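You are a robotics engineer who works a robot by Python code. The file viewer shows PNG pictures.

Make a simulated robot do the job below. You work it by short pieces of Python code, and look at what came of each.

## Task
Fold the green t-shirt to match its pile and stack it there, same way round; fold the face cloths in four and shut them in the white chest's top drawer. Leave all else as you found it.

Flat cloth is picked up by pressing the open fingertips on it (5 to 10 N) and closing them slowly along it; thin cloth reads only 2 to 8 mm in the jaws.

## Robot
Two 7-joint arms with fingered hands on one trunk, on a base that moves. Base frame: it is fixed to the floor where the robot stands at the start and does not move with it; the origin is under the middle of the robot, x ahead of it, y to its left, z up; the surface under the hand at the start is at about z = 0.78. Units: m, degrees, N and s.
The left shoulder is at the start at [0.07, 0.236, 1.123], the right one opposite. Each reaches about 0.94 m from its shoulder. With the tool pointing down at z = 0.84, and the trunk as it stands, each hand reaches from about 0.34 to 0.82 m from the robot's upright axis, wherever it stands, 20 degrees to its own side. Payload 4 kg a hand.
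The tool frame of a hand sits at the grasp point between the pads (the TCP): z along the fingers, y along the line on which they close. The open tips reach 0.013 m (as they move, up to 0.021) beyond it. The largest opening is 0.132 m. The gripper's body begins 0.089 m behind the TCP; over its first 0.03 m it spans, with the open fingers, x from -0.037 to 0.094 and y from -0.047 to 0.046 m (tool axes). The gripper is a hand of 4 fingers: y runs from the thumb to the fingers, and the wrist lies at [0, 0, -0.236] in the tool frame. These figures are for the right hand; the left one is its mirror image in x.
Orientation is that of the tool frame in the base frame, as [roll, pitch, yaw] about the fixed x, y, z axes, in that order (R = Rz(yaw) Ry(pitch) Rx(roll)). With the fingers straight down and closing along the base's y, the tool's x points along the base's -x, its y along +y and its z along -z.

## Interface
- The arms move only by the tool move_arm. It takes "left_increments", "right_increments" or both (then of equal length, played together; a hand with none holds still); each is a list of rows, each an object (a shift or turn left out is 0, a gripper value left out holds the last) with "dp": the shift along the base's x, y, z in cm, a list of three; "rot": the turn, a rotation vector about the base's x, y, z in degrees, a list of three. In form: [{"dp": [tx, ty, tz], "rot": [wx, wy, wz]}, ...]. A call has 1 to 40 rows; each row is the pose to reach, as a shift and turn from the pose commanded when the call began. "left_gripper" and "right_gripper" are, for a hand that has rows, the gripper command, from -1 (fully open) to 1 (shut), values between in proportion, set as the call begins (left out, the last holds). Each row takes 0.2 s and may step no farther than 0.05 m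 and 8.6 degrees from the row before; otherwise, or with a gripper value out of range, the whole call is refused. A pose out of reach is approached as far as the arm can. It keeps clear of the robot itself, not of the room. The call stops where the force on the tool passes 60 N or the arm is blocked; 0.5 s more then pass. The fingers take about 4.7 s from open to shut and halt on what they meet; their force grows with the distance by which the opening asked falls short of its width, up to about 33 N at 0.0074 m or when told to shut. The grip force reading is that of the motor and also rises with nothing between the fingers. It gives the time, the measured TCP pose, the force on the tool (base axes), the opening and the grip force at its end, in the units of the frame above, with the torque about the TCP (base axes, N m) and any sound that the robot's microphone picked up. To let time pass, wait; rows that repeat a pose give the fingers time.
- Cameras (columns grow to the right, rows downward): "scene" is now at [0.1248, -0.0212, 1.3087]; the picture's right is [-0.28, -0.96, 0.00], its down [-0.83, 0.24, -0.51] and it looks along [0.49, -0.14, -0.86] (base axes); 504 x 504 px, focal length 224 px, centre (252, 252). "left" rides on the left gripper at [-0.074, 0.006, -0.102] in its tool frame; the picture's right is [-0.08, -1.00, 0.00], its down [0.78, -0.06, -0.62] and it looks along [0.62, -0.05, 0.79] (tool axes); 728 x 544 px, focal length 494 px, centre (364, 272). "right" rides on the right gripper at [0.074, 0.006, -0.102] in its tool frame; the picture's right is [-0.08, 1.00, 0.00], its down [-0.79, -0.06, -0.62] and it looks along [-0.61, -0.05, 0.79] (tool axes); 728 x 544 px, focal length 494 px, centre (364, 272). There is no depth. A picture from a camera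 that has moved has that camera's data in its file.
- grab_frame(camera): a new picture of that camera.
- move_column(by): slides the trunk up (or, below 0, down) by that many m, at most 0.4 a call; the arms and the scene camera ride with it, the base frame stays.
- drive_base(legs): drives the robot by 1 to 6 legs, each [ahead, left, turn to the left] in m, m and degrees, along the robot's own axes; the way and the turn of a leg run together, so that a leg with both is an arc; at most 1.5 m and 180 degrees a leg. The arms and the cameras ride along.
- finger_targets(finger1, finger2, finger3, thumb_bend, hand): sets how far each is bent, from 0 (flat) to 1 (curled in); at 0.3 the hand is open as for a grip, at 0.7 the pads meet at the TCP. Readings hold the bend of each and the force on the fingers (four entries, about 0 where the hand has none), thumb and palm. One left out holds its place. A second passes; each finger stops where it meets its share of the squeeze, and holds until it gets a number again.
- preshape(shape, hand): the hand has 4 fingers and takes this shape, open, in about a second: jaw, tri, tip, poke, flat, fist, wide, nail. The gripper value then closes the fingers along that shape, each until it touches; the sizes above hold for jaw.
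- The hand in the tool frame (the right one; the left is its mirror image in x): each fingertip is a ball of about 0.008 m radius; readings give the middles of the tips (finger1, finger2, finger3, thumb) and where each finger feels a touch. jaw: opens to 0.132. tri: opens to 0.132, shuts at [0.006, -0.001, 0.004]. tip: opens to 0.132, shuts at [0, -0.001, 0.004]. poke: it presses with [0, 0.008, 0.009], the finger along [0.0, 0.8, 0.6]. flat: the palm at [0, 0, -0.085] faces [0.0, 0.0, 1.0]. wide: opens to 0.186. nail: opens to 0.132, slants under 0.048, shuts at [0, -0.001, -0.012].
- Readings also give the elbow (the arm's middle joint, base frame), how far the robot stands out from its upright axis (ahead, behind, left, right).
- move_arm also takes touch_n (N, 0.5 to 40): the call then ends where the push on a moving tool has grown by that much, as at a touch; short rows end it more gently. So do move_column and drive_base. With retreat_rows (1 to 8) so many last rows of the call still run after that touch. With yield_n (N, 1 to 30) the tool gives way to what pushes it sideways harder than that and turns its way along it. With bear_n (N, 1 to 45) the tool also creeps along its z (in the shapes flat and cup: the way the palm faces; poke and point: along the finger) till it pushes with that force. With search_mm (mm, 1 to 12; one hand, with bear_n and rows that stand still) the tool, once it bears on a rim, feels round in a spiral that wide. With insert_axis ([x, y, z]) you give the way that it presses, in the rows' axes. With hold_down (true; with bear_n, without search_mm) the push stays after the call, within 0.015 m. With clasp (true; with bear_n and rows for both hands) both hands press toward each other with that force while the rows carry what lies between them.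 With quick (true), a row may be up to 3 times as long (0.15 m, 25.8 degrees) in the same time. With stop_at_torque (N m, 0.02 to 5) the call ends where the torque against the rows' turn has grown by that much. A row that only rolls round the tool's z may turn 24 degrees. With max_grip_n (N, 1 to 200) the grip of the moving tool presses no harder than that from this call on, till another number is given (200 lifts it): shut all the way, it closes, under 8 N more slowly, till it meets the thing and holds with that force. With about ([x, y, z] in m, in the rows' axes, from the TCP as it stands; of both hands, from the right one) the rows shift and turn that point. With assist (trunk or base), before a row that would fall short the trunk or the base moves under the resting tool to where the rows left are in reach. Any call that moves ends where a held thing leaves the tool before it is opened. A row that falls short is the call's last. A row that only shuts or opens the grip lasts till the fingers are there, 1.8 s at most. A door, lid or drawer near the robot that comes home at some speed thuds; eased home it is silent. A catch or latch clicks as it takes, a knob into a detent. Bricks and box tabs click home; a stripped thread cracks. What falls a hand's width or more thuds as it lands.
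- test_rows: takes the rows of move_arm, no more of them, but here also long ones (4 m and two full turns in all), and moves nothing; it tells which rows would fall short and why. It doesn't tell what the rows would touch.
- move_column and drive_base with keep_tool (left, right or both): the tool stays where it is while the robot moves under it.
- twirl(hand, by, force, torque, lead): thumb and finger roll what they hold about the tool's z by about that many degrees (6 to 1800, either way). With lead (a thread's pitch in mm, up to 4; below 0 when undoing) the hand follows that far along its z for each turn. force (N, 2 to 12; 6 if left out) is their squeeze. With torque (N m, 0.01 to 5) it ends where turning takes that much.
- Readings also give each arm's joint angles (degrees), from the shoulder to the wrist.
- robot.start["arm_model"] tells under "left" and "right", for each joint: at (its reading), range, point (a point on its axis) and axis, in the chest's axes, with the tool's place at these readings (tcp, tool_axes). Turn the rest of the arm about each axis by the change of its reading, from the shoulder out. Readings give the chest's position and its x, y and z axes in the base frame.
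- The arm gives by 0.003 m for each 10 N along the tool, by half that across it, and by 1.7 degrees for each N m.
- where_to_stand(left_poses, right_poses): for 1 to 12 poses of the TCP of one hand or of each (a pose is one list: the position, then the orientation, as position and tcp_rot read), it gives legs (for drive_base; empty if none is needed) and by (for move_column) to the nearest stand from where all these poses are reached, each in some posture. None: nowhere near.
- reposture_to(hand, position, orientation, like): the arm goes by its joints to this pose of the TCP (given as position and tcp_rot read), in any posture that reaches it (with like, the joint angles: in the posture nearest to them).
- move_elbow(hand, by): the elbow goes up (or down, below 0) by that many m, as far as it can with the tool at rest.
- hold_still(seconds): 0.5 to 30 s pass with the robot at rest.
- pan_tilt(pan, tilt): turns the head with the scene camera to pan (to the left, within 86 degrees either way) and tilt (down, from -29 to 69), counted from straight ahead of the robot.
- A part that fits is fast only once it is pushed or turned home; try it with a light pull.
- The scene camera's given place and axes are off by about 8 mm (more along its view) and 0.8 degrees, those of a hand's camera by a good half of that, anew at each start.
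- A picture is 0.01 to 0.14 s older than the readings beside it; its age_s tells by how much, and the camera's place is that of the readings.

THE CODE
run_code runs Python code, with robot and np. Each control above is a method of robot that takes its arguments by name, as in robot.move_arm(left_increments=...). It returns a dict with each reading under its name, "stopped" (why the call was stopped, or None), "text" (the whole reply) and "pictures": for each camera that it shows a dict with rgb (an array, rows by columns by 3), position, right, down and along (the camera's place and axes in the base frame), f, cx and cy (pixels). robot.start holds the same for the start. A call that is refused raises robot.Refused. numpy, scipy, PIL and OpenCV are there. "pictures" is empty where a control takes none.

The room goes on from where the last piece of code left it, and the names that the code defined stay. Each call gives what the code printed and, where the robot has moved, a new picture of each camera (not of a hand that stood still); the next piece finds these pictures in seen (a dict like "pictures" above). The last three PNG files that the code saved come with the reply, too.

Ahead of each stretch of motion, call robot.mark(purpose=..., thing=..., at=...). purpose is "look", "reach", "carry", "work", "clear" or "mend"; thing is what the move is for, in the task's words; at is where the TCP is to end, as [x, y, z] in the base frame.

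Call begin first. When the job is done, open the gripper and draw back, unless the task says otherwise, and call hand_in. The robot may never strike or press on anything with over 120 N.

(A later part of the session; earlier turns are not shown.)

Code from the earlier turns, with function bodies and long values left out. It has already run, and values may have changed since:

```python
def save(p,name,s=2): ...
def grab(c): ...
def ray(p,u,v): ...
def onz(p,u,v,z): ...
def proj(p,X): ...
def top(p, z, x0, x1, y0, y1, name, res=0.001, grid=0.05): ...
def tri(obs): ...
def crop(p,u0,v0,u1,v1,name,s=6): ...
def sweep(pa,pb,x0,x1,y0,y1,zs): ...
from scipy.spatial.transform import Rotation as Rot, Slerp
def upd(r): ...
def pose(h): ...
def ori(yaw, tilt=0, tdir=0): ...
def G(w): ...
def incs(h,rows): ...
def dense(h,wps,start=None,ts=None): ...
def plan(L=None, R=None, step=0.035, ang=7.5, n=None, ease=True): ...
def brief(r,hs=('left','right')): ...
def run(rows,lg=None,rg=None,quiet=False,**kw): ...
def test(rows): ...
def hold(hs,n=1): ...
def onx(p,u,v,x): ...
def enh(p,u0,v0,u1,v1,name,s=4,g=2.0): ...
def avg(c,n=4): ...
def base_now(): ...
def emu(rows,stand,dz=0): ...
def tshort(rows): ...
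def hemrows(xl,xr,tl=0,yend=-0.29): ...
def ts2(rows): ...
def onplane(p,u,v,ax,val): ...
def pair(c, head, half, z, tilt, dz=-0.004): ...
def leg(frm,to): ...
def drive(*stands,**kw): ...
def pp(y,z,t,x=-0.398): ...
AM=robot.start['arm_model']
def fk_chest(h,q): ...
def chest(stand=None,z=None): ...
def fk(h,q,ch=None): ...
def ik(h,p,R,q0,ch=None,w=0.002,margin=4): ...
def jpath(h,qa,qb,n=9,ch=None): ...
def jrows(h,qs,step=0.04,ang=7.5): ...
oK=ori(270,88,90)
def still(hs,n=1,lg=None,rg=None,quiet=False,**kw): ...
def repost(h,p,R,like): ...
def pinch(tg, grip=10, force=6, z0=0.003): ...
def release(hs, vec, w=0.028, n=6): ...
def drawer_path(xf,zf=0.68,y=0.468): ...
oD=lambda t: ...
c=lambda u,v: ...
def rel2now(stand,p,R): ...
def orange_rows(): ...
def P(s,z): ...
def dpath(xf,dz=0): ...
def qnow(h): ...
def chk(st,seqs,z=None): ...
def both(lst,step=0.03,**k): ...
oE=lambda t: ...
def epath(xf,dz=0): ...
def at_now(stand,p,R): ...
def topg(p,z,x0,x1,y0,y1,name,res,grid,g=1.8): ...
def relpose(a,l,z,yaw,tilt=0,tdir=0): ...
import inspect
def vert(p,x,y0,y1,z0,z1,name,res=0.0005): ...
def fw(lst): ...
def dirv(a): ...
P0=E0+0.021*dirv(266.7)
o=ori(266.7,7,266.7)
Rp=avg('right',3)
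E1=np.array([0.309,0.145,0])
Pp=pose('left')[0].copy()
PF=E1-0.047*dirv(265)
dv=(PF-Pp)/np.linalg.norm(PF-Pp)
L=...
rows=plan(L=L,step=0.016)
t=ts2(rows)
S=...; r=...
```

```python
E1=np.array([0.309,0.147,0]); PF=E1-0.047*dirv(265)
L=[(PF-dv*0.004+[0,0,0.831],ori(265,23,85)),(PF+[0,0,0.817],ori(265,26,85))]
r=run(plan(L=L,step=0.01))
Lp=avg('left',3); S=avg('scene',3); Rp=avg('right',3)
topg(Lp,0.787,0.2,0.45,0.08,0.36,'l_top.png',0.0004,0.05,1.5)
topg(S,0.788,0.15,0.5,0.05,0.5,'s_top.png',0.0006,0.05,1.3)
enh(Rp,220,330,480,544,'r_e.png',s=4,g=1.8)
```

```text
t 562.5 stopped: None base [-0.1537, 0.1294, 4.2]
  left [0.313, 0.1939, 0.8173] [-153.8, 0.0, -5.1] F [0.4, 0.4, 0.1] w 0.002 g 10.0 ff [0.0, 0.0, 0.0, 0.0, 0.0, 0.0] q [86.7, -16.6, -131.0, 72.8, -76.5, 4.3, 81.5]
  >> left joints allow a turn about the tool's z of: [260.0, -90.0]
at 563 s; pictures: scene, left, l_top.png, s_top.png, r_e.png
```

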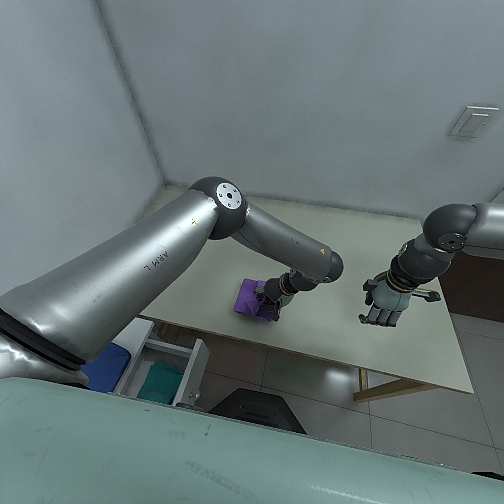

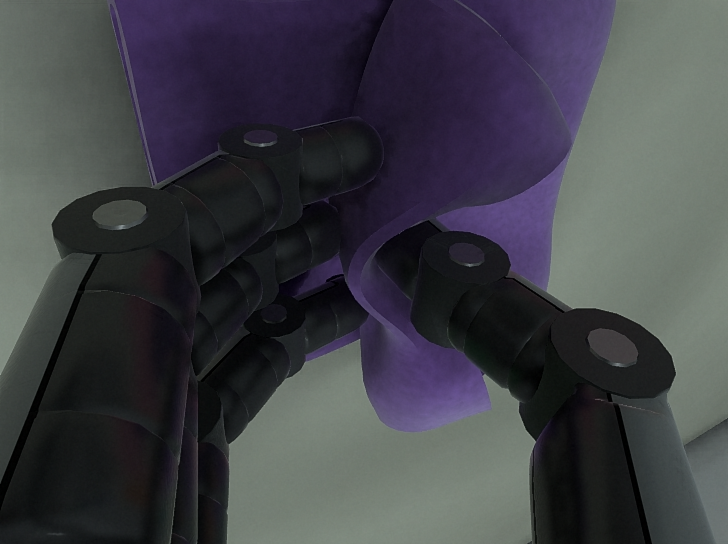

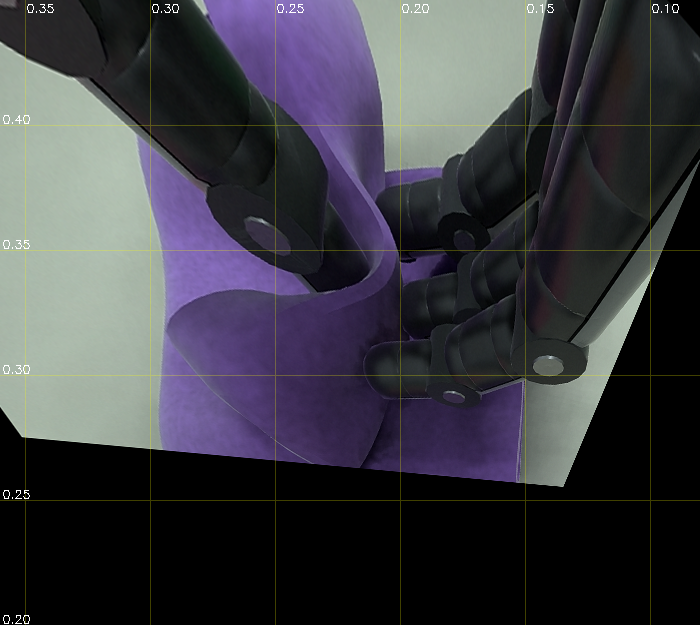

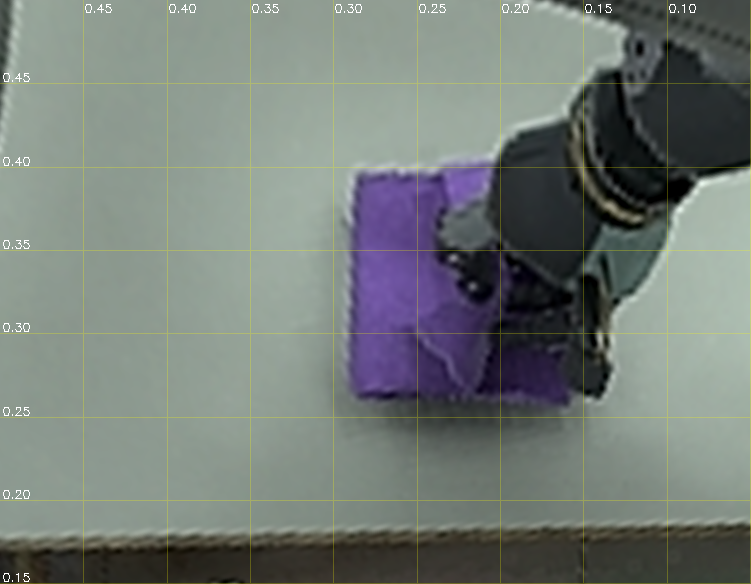

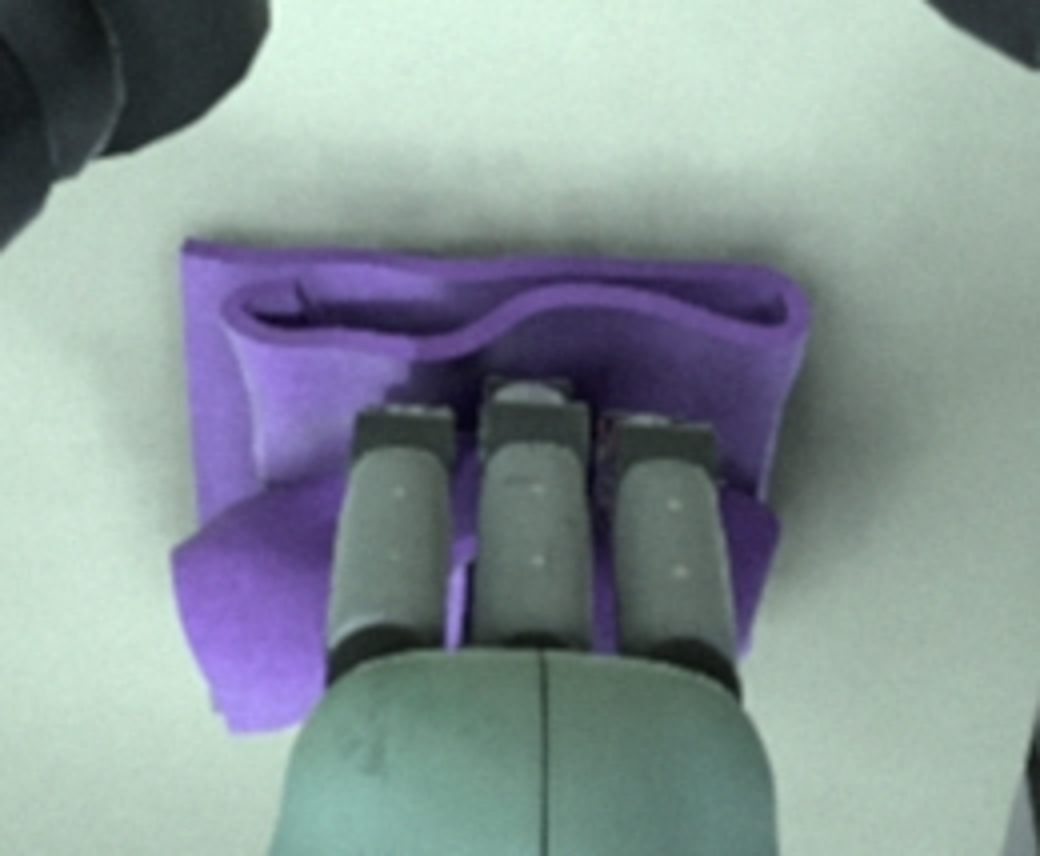

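```python
robot.mark(purpose='clear',thing='face cloths (purple)',at=[0.308,0.14,0.87])
d=dirv(265); p=pose('left')[0].copy()
rows={'left':[(p+d*0.02*(i+1)/7+[0,0,0.002*(i+1)/7],ori(265,26-7*(i+1)/7,85)) for i in range(7)]}
r=run(rows,lg=G(0.028))
p0=p.copy(); p0[2]=0
L=[(p0+d*0.035+[0,0,0.82],ori(265,17,85)),(p0+d*0.05+[0,0,0.822],ori(265,15,85)),(p0+d*0.055+[0,0,0.87],ori(265,8,85))]
r=run(plan(L=L,step=0.011))
Lp=avg('left',3); S=avg('scene',3); Rp=avg('right',3)
topg(Lp,0.795,0.2,0.45,0.08,0.36,'l_top.png',0.0004,0.05,1.5)
topg(S,0.795,0.15,0.5,0.05,0.5,'s_top.png',0.0006,0.05,1.3)
enh(Rp,220,330,480,544,'r_e.png',s=4,g=1.8)
```

```text
t 564.3 stopped: None base [-0.1537, 0.1294, 4.2]
  left [0.3116, 0.1739, 0.8196] [-161.0, -0.1, -5.1] F [0.4, 0.9, -0.6] w 0.0294 g 0.0 ff [0.1, 0.1, 0.1, 0.0, 0.0, 0.0] q [88.0, -12.2, -127.3, 77.5, -72.2, 2.7, 81.7]
  >> left joints allow a turn about the tool's z of: [260.0, -90.0]
t 566.6 stopped: None base [-0.1537, 0.1294, 4.2]
  left [0.3082, 0.1397, 0.8695] [-172.1, 0.2, -4.9] F [0.3, 0.5, -0.7] w 0.0294 g 0.1 ff [0.0, 0.0, 0.0, 0.1, 0.1, 0.0] q [93.6, -4.6, -119.4, 87.9, -68.2, 3.8, 83.2]
  >> left joints allow a turn about the tool's z of: [270.0, -90.0]
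at 567 s; pictures: scene, left, l_top.png, s_top.png, r_e.png
```

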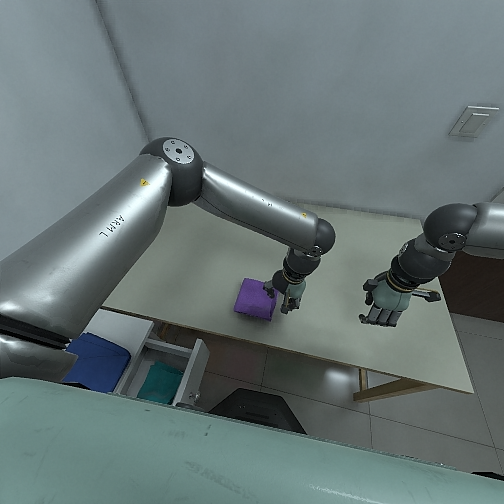

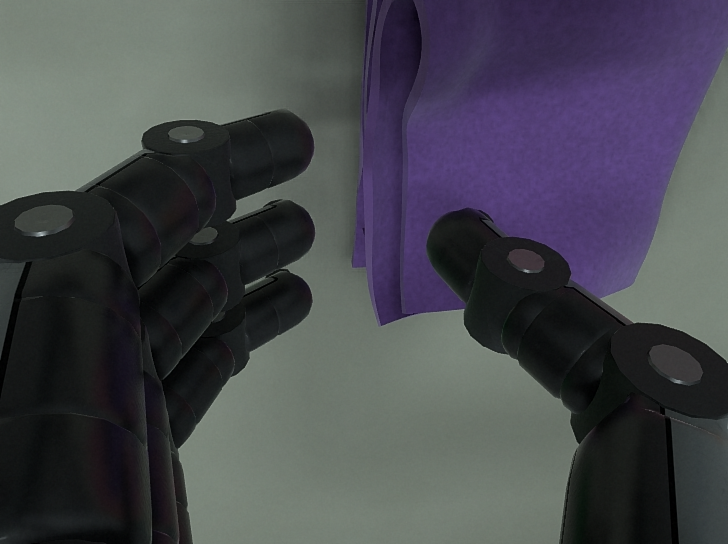

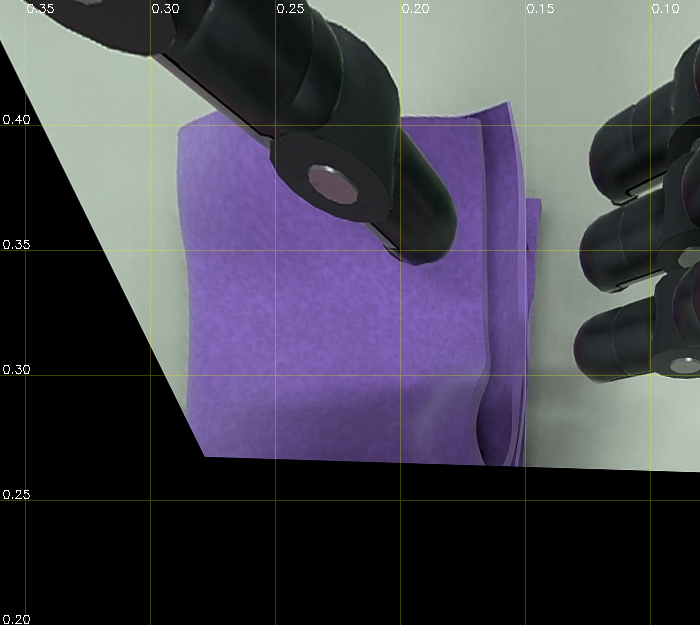

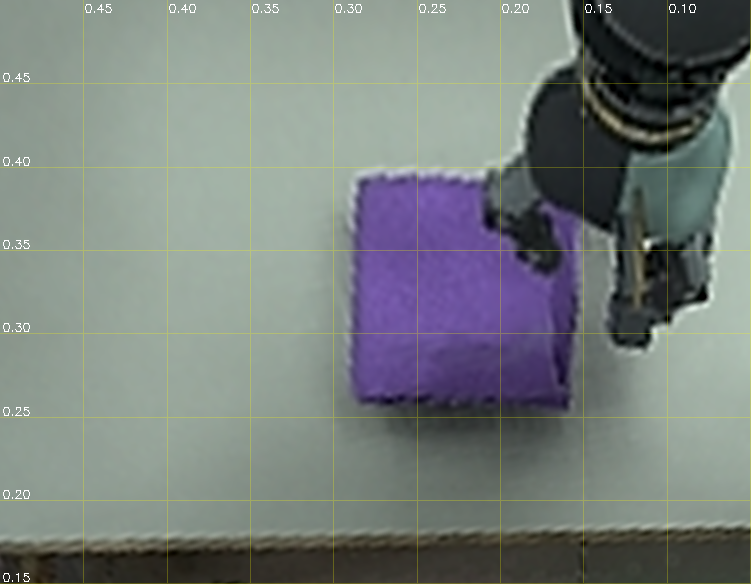

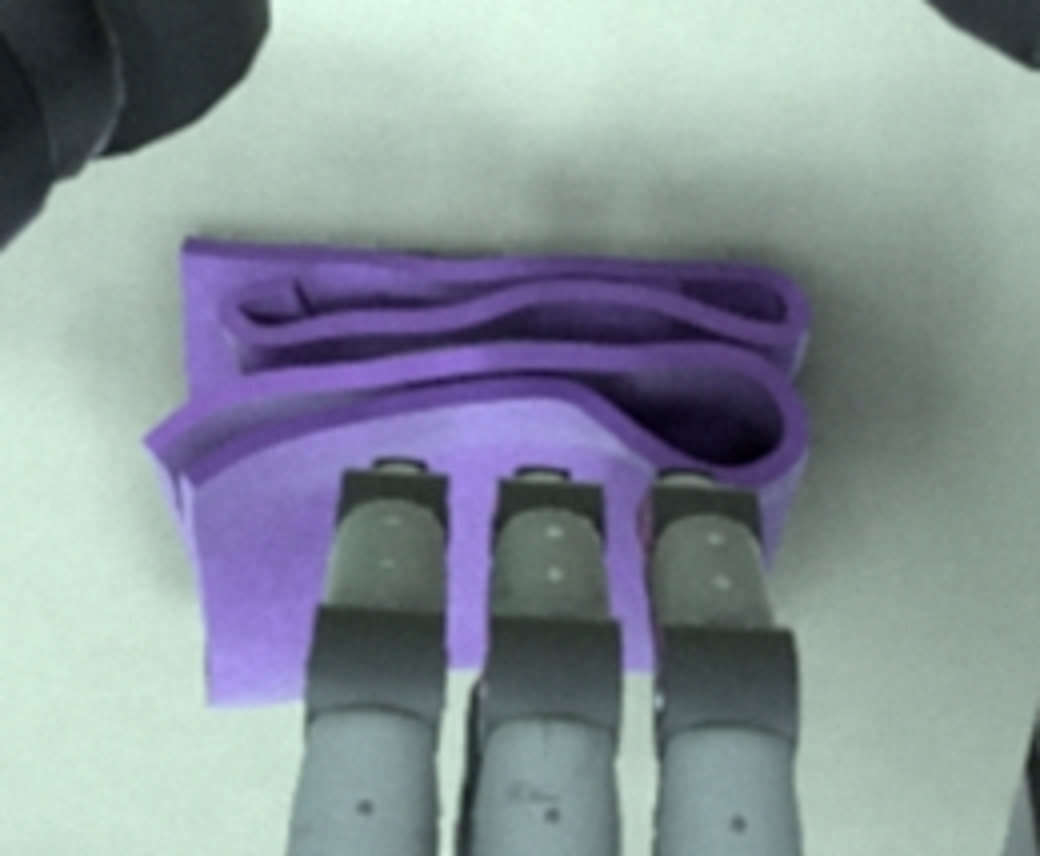

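```python
robot.mark(purpose='reach',thing='face cloths (purple)',at=[0.316,0.261,0.808])
oc=ori(269,12,269)
rows=plan(L=[((0.312,0.20,0.873),ori(267,2,269)),((0.316,0.261,0.858),oc)],step=0.03); t=ts2(rows); print(t)
if 'every row' in t:
    r=run(rows,lg=G(0.04))
    Lp=avg('left',3); S=avg('scene',3)
    topg(Lp,0.795,0.2,0.45,0.1,0.38,'l_top.png',0.0004,0.05,1.5)
    topg(S,0.795,0.15,0.5,0.05,0.5,'s_top.png',0.0006,0.05,1.3)
print({k:v for k,v in r.items() if 'out' in k or 'chest' in k})
```

```text
every row is in reach
t 568.4 stopped: None base [-0.1537, 0.1294, 4.2]
  left [0.3156, 0.2614, 0.8585] [167.9, -0.1, -0.8] F [0.1, 0.4, -0.6] w 0.0403 g 0.1 ff [0.0, 0.1, 0.0, 0.0, 0.0, 0.0] q [92.4, 30.4, -121.5, 104.0, -48.8, -0.4, 66.3]
  >> left joints allow a turn about the tool's z of: [250.0, -110.0]
{"left joints allow a turn about the tool's z of": [250.0, -110.0], 'stands out': [0.54, 0.29, 0.47, 0.57], 'chest position': [-0.1479, 0.1305, 1.313], 'chest axes': [[0.9974, 0.0716, -0.0036], [-0.0716, 0.9974, 0.0006], [0.0036, -0.0003, 1.0]]}
at 568 s; pictures: scene, left, l_top.png, s_top.png
```

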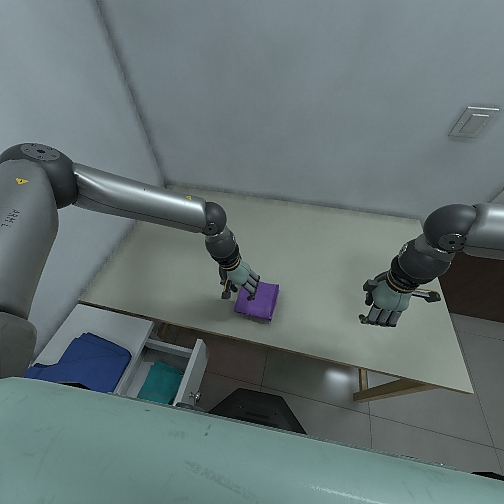

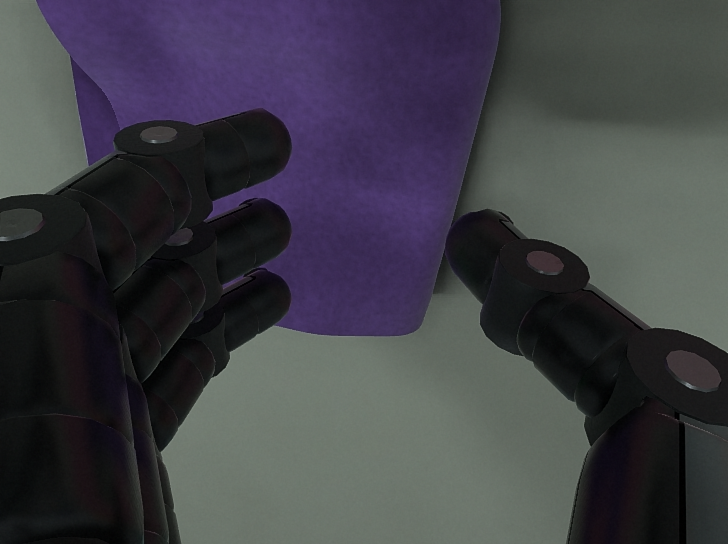

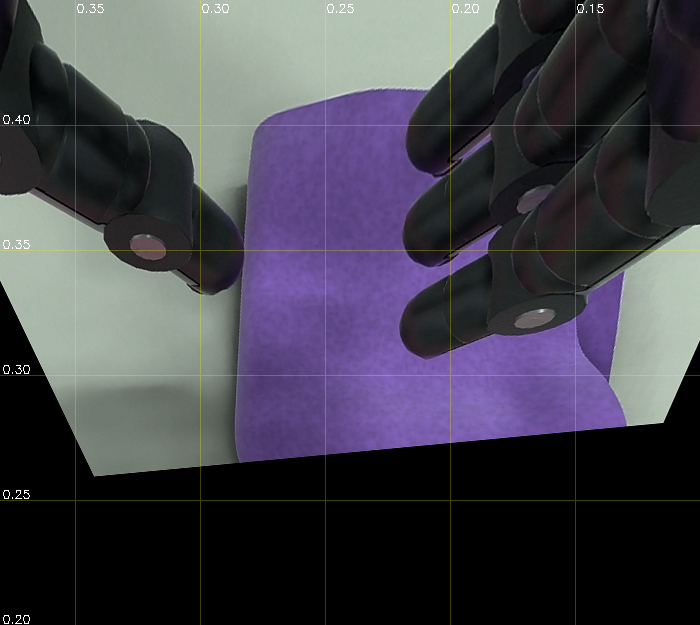

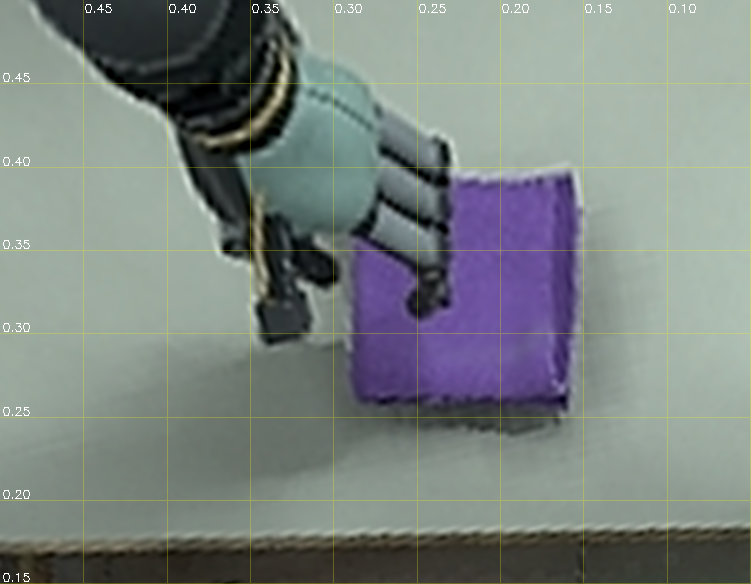

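```python
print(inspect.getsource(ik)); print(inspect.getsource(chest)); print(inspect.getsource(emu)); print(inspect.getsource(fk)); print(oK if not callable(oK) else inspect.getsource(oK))
print({j:v['range'] for j,v in robot.start['arm_model']['left'].items() if isinstance(v,dict) and 'range' in v} if isinstance(robot.start['arm_model']['left'],dict) else robot.start['arm_model']['left'])
xf=-0.175
def epath2(xf,dz=0.015):
    return [((xf+0.087,0.464,0.95),oE(12)),((xf+0.087,0.465,0.86+dz),oE(12)),((xf+0.092,0.465,0.80+dz),oE(14)),((xf+0.112,0.465,0.762+dz),oE(18)),((xf+0.10,0.465,0.735+dz),oE(21)),((xf+0.049,0.468,0.707+dz),oE(24)),((xf+0.016,0.479,0.688+dz),oE(23)),((xf,0.482,0.664+dz),oE(22))]
for st in ((-0.205,0.055,52),(-0.26,0.02,58),(-0.30,0.0,62)):
    chk(st,(('left',[epath2(xf)[i] for i in (0,3,7)],qnow('left')),('right',[((0.004,0.25,0.88),ori(270,30,90)),((0.004,0.33,0.68),ori(270,60,90)),((0.004,0.51,0.68),ori(270,60,90))],qnow('right'))))
```

```text
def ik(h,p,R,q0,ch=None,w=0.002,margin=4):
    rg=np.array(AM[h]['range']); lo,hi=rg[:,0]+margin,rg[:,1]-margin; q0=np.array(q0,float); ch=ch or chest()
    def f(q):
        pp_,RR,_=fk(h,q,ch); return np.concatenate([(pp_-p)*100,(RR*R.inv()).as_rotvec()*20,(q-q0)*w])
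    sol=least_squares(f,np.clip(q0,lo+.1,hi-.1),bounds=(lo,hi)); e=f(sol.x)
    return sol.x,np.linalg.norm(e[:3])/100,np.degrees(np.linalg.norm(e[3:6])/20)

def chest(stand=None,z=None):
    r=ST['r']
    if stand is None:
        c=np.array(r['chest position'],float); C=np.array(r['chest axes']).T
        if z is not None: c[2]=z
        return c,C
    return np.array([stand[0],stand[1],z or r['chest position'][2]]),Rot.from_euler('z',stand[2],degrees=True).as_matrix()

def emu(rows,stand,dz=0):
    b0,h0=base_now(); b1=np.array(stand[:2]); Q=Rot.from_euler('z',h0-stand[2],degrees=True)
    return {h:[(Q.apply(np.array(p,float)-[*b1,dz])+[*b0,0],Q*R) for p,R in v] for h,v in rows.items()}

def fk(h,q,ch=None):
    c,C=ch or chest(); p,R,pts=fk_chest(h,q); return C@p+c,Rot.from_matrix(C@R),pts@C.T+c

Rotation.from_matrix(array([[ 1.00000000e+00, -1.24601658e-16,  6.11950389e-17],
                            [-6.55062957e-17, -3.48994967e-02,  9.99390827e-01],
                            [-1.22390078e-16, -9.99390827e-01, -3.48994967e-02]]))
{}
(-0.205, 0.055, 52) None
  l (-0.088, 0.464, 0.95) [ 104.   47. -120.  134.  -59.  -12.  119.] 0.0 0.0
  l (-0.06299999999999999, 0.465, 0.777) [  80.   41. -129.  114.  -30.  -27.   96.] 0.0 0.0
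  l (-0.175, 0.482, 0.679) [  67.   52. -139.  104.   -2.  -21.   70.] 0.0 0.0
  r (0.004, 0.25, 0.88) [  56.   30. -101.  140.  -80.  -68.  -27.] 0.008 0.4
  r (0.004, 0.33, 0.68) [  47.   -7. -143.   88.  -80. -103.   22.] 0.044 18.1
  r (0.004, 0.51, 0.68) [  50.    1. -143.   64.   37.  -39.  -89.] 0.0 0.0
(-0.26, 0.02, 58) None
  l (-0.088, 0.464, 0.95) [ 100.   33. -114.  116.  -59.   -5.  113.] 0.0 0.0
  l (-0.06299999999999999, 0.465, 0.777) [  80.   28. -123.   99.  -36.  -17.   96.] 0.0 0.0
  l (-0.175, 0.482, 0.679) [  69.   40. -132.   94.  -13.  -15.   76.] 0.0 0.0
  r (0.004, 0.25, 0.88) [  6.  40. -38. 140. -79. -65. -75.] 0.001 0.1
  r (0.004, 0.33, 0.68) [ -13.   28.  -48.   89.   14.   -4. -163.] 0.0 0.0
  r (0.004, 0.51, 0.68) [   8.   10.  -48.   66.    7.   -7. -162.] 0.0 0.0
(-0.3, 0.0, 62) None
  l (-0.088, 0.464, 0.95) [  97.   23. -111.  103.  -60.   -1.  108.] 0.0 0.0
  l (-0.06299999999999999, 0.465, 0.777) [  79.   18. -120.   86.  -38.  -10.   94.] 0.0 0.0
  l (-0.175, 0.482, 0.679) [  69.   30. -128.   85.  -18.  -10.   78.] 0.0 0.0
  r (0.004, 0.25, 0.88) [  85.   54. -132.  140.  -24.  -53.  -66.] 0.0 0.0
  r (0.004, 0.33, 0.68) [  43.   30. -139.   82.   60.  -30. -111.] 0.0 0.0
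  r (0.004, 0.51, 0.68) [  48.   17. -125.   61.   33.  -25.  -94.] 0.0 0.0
at 568 s; pictures: none, as the robot has not moved
```

```python
print(AM['right']['range'])
rg=np.array(AM['right']['range'])
res=[]
for st in ((-0.30,0.0,62),(-0.30,-0.02,70),(-0.26,0.0,72),(-0.22,0.0,80)):
  ch=chest(st)
  for px in (-0.08,0.06):
    for yaw in (180,225,270):
      for tilt in (50,60):
        b=np.array(st[:2]); h=st[2]
        q=np.array(qnow('right'),float); 
        p0=np.array([*(b+Rot.from_euler('z',h,degrees=True).apply([0.43,-0.26,0])[:2]),0.94]); R0=ori(180+h)
        p1=np.array([px,0.32,0.80]); p2=np.array([px,0.33,0.71]); p3=np.array([px,0.535,0.71]); R1=ori(yaw,tilt,90)
        from scipy.spatial.transform import Slerp
        sl=Slerp([0,1],Rot.concatenate([R0,R1]))
        seq=[(p0+(p1-p0)*s,sl(s*0.8)) for s in (0.33,0.66,1)]+[(p2,R1),((p2+p3)/2,R1),(p3,R1)]
        tot=0;mm=999;err=0;qs=[]
        for p,R in seq:
            q2,e,a=ik('right',p,R,q,ch); tot+=np.abs(q2-q).sum(); q=q2; mm=min(mm,(q-rg[:,0]).min(),(rg[:,1]-q).min()); err=max(err,e+a/100); qs.append(np.round(q))
        res.append((round(tot),round(mm),round(err,3),st,px,yaw,tilt,qs[3].tolist(),qs[5].tolist()))
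for x in sorted(res,key=lambda x:x[0]+1e4*x[2])[:20]: print(x)
```

```text
[[-66.0, 170.0], [-23.0, 147.0], [-147.0, 147.0], [2.0, 144.0], [-84.0, 84.0], [-115.0, 115.0], [-172.0, 172.0]]
(380, 20, np.float64(0.0), (-0.3, 0.0, 62), 0.06, 180, 50, [48.0, 46.0, -125.0, 97.0, 35.0, -28.0, -22.0], [54.0, 25.0, -113.0, 68.0, 10.0, -22.0, -4.0])
(402, 17, np.float64(0.0), (-0.3, -0.02, 70), 0.06, 180, 50, [47.0, 50.0, -127.0, 98.0, 41.0, -31.0, -19.0], [54.0, 32.0, -114.0, 71.0, 13.0, -24.0, -0.0])
(423, 20, np.float64(0.0), (-0.3, 0.0, 62), 0.06, 180, 60, [40.0, 44.0, -123.0, 89.0, 49.0, -20.0, -27.0], [47.0, 24.0, -112.0, 63.0, 26.0, -17.0, -11.0])
(423, 14, np.float64(0.0), (-0.3, 0.0, 62), 0.06, 225, 50, [53.0, 44.0, -133.0, 96.0, 38.0, -30.0, -63.0], [57.0, 24.0, -119.0, 68.0, 11.0, -23.0, -44.0])
(438, 12, np.float64(0.0), (-0.3, -0.02, 70), 0.06, 225, 50, [51.0, 48.0, -134.0, 97.0, 43.0, -32.0, -61.0], [57.0, 31.0, -120.0, 71.0, 14.0, -25.0, -41.0])
(444, 17, np.float64(0.0), (-0.3, -0.02, 70), 0.06, 180, 60, [38.0, 47.0, -125.0, 90.0, 56.0, -23.0, -25.0], [47.0, 30.0, -113.0, 66.0, 29.0, -21.0, -7.0])
(447, 15, np.float64(0.0), (-0.26, 0.0, 72), 0.06, 180, 50, [43.0, 48.0, -129.0, 101.0, 50.0, -35.0, -25.0], [52.0, 34.0, -113.0, 78.0, 16.0, -31.0, -4.0])
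(465, 14, np.float64(0.0), (-0.3, 0.0, 62), 0.06, 225, 60, [44.0, 42.0, -130.0, 89.0, 53.0, -22.0, -69.0], [50.0, 23.0, -118.0, 63.0, 27.0, -19.0, -51.0])
(478, 10, np.float64(0.0), (-0.26, 0.0, 72), 0.06, 225, 50, [47.0, 46.0, -135.0, 100.0, 52.0, -37.0, -67.0], [55.0, 33.0, -119.0, 78.0, 17.0, -32.0, -44.0])
(481, 4, np.float64(0.0), (-0.3, 0.0, 62), 0.06, 270, 50, [59.0, 39.0, -143.0, 96.0, 42.0, -33.0, -102.0], [61.0, 21.0, -127.0, 68.0, 13.0, -24.0, -82.0])
(484, 15, np.float64(0.0), (-0.26, 0.0, 72), 0.06, 180, 60, [34.0, 45.0, -125.0, 92.0, 63.0, -26.0, -31.0], [45.0, 32.0, -113.0, 72.0, 34.0, -26.0, -12.0])
(488, 12, np.float64(0.0), (-0.3, 0.0, 62), -0.08, 180, 50, [46.0, 28.0, -135.0, 98.0, 50.0, -47.0, -27.0], [50.0, 15.0, -112.0, 72.0, 12.0, -37.0, -7.0])
(488, 12, np.float64(0.0), (-0.3, -0.02, 70), 0.06, 225, 60, [42.0, 45.0, -131.0, 89.0, 58.0, -25.0, -67.0], [50.0, 29.0, -119.0, 65.0, 30.0, -22.0, -48.0])
(492, 13, np.float64(0.0), (-0.3, -0.02, 70), -0.08, 180, 50, [45.0, 32.0, -134.0, 99.0, 55.0, -49.0, -27.0], [49.0, 21.0, -110.0, 74.0, 14.0, -39.0, -5.0])
(493, 4, np.float64(0.0), (-0.3, -0.02, 70), 0.06, 270, 50, [56.0, 44.0, -143.0, 97.0, 47.0, -35.0, -102.0], [61.0, 29.0, -127.0, 71.0, 15.0, -26.0, -80.0])
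(510, 15, np.float64(0.0), (-0.3, 0.0, 62), -0.08, 180, 60, [34.0, 29.0, -126.0, 91.0, 61.0, -33.0, -39.0], [42.0, 14.0, -110.0, 66.0, 30.0, -30.0, -20.0])
(513, 12, np.float64(0.0), (-0.22, 0.0, 80), 0.06, 180, 50, [36.0, 47.0, -129.0, 102.0, 63.0, -40.0, -31.0], [48.0, 39.0, -112.0, 85.0, 22.0, -38.0, -6.0])
(524, 15, np.float64(0.0), (-0.3, -0.02, 70), -0.08, 180, 60, [32.0, 32.0, -125.0, 91.0, 66.0, -35.0, -39.0], [41.0, 20.0, -108.0, 69.0, 32.0, -32.0, -18.0])
(526, 4, np.float64(0.0), (-0.3, 0.0, 62), -0.08, 225, 50, [52.0, 24.0, -143.0, 98.0, 53.0, -50.0, -66.0], [54.0, 13.0, -118.0, 72.0, 12.0, -38.0, -45.0])
(526, 6, np.float64(0.0), (-0.3, 0.0, 62), 0.06, 270, 60, [49.0, 38.0, -141.0, 88.0, 57.0, -26.0, -109.0], [54.0, 21.0, -127.0, 62.0, 29.0, -22.0, -89.0])
at 568 s; pictures: none, as the robot has not moved
```

```python
oc=ori(267,12,267)
r=run(plan(L=[((0.318,0.2655,0.83),oc),((0.318,0.2655,0.808),oc)],step=0.02),quiet=True)
r=still(('left',),4,bear_n=6)
r=still(('left',),1,lg=1,bear_n=6,max_grip_n=10); print(r['left_fingertips'])
Rp=avg('right',3); enh(Rp,220,330,480,544,'r_e.png',s=4,g=1.8)
```

```text
t 571.0 stopped: None base [-0.1537, 0.1294, 4.2]
  left [0.3182, 0.2646, 0.8054] [167.7, 0.0, -2.9] F [0.0, 1.7, 3.2] w 0.0389 g 0.1 ff [0.0, 0.0, 0.0, 0.0, 0.0, 0.0] q [86.9, 27.8, -124.3, 97.1, -43.9, -1.0, 60.1]
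  >> left joints allow a turn about the tool's z of: [240.0, -120.0]
t 573.5 stopped: None base [-0.1537, 0.1294, 4.2]
  left [0.3188, 0.261, 0.8069] [167.4, -0.1, -3.0] F [0.9, -2.7, 6.6] w 0.0132 g 10.6 ff [0.2, 0.1, 0.1, 0.0, 0.0, 0.0] q [86.9, 27.7, -124.1, 97.1, -43.8, -0.9, 60.2]
  >> left joints allow a turn about the tool's z of: [240.0, -120.0]
[[-0.0229, 0.0139, 0.0044], [-0.0003, 0.0176, 0.005], [0.0222, 0.0158, 0.0049], [-0.0002, -0.0149, 0.0033]]
at 573 s; pictures: scene, left, r_e.png
```

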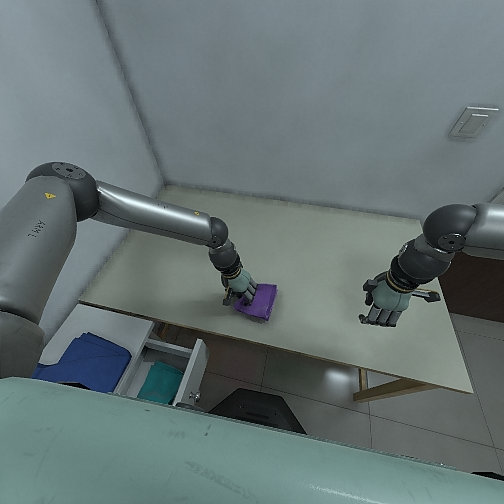

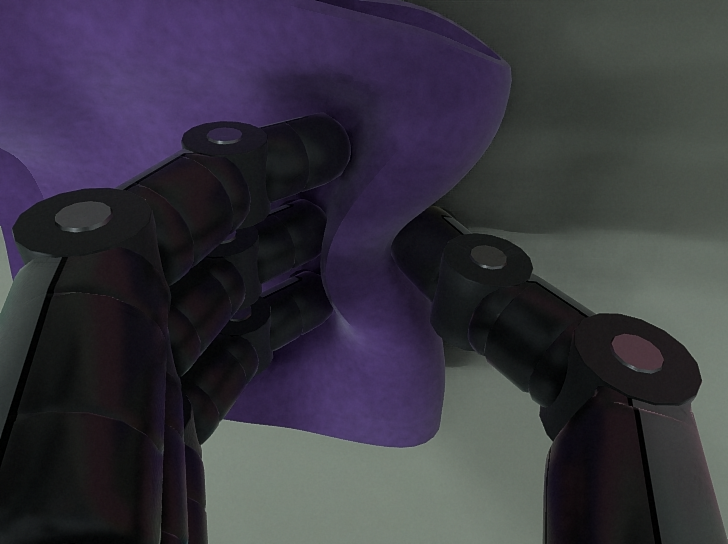

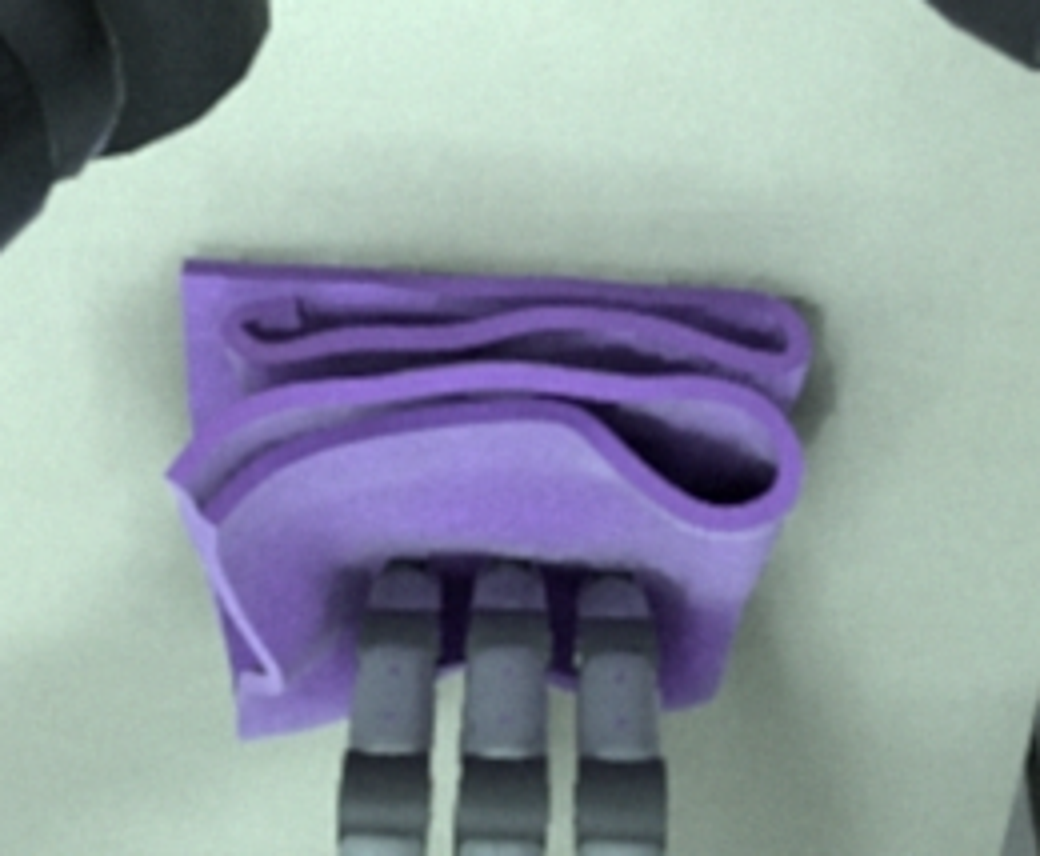

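```python
stand=(-0.30,0.0,62); xf=-0.175
robot.mark(purpose='carry',thing='face cloths (purple)',at=[xf,0.482,0.68])
p=pose('left')[0].copy(); p[2]=0; d=dirv(267)
tg=rel2now(stand,(xf+0.087,0.464,0.95),oE(12)); print(tg[0],tg[1].as_euler('xyz',degrees=True))
rows=plan(L=[(p+d*0.006+[0,0,0.84],oc),(p+d*0.03+[0.005,0,0.90],ori(275,12,275)),tg],step=0.022); t=ts2(rows); print(t)
if 'every row' in t:
    r=run(rows)
    Rp=avg('right',3); enh(Rp,150,300,550,544,'r_e.png',s=3,g=1.8)
    S=avg('scene',3); enh(S,210,230,330,340,'s_e.png',s=7,g=1.4)
```

```text
[0.3519034  0.19726164 0.95      ] [168.    0.   32.2]
every row is in reach
t 575.9 stopped: None base [-0.1537, 0.1294, 4.2]
  left [0.3518, 0.2006, 0.9476] [168.9, 0.3, 32.0] F [0.3, 0.6, -1.3] w 0.0119 g 10.0 ff [0.0, 0.0, 0.1, 0.0, 0.0, 0.0] q [98.1, 23.2, -110.6, 104.7, -60.6, -0.6, 108.8]
  >> left joints allow a turn about the tool's z of: [290.0, -70.0]
at 576 s; pictures: scene, left, r_e.png, s_e.png
```

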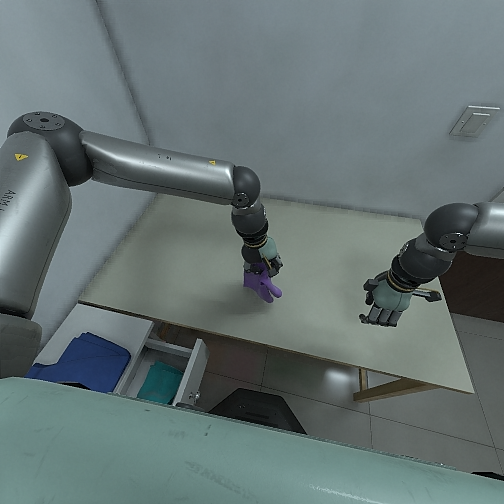

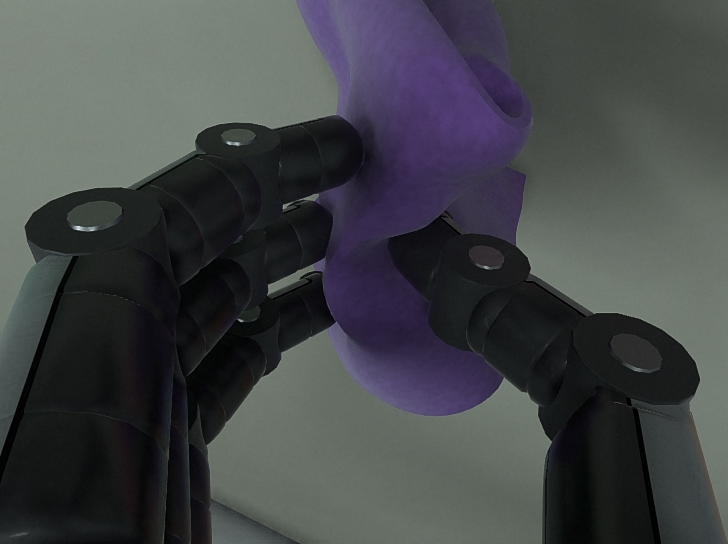

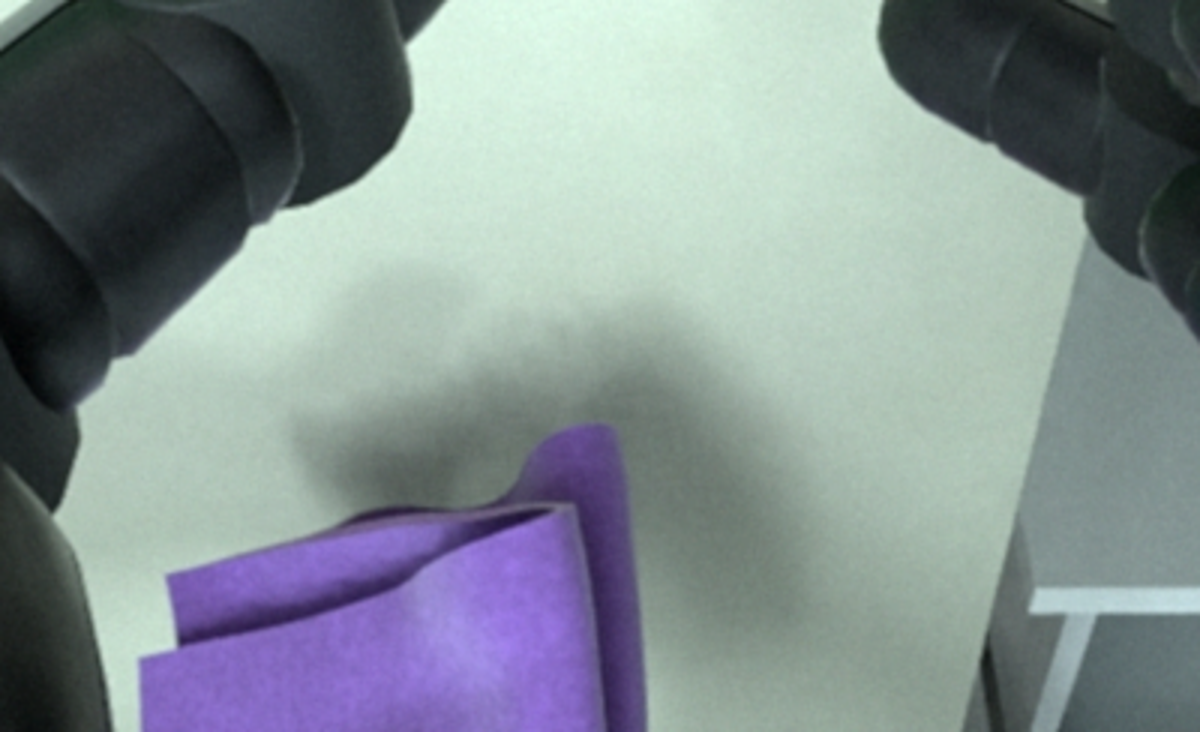

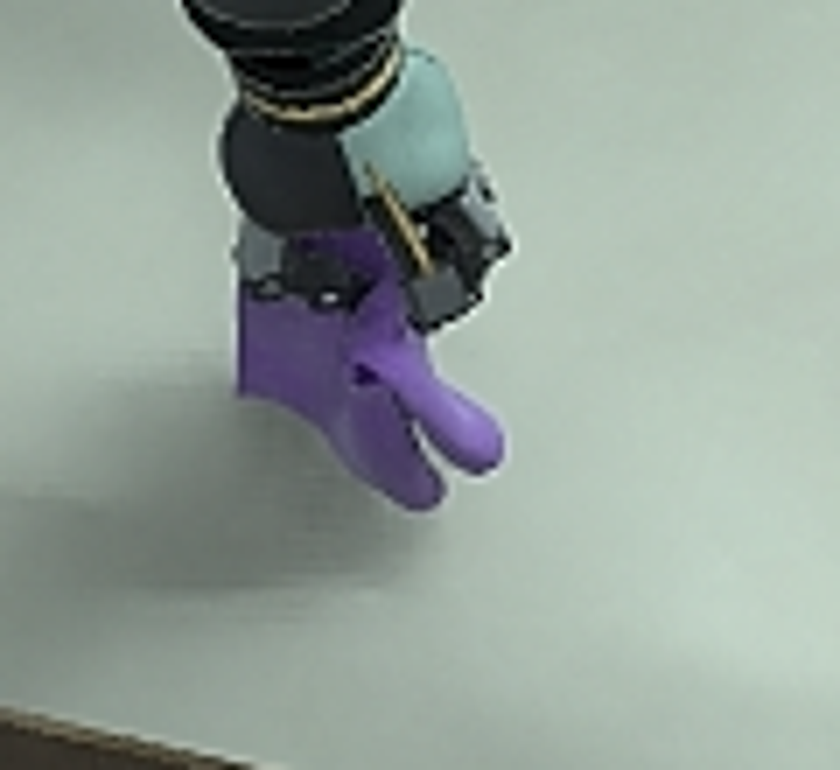

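```python
r=drive(stand)
S=avg('scene',4); topg(S,0.645,0.0-0.5,0.2,0.25,0.75,'s_top.png',0.0008,0.05,1.4)
Rp=avg('right',3)
```

```text
legs [[-0.202, -0.03, 57.8]]
t 580.4 stopped: None base [-0.2996, 0.0069, 62.5]
  left [-0.0895, 0.4675, 0.946] [168.9, 0.4, 90.0] F [-0.5, 0.6, -0.9] w 0.0116 g 9.5 ff [0.0, 0.0, 0.1, 0.1, 0.0, 0.1] q [97.9, 23.2, -110.7, 104.7, -60.5, -0.7, 108.6]
  right [0.1346, 0.2601, 0.9389] [179.9, -0.1, -27.4] F [0.0, 0.2, -0.2] w 0.0277 g 0.1 ff [0.0, 0.0, 0.0, 0.0, 0.1, 0.0] q [107.7, 50.8, -124.4, 122.5, -67.0, -1.5, -22.3]
at 581 s; pictures: scene, right, left, s_top.png
```

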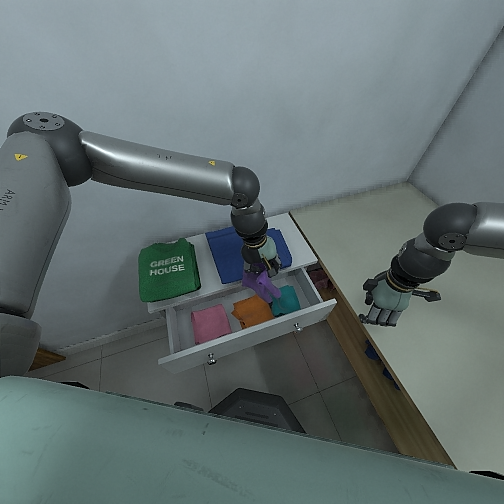

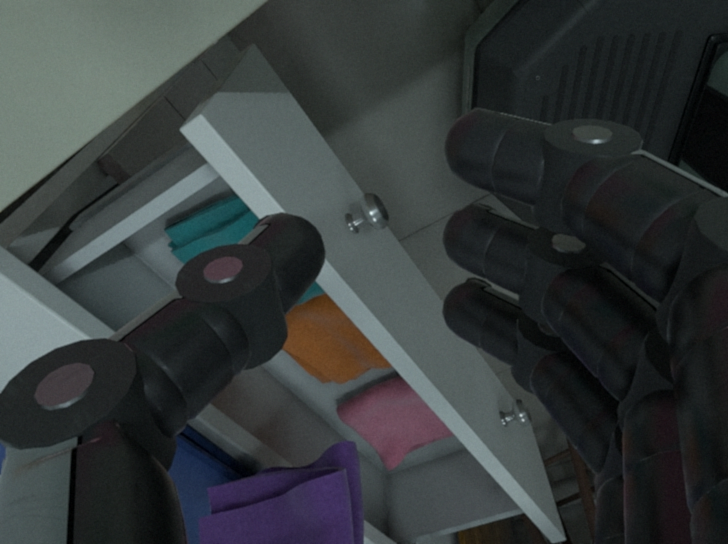

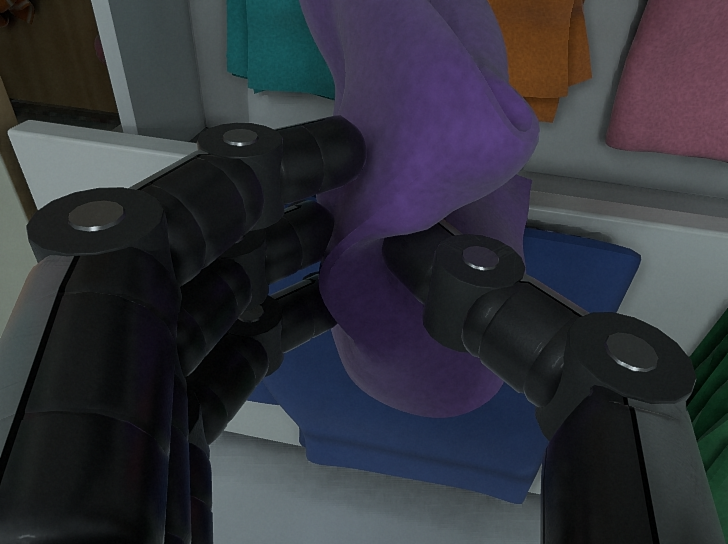

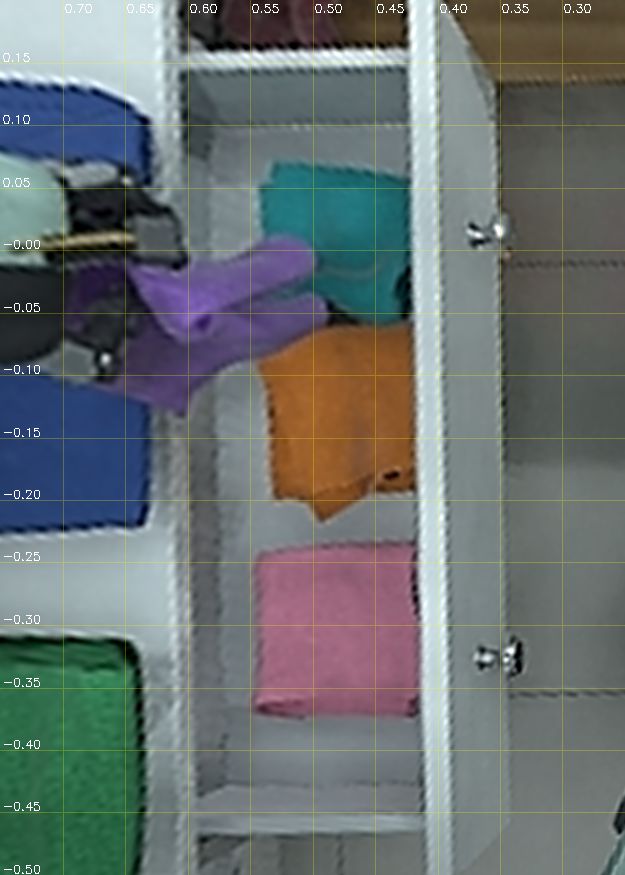

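```python
Lp=avg('left',3)
enh(S,210,240,330,350,'s_e.png',s=8,g=1.5); enh(Rp,150,400,420,544,'r_e.png',s=4,g=2.0)
topg(Lp,0.645,-0.4,0.15,0.33,0.68,'l_top.png',0.0007,0.05,1.6)
print(tri([(Lp,531,177),(S,244.4,286.3)]))
```

```text
[-0.15230811  0.50278039  0.80999007]
at 581 s; pictures: s_e.png, r_e.png, l_top.png
```

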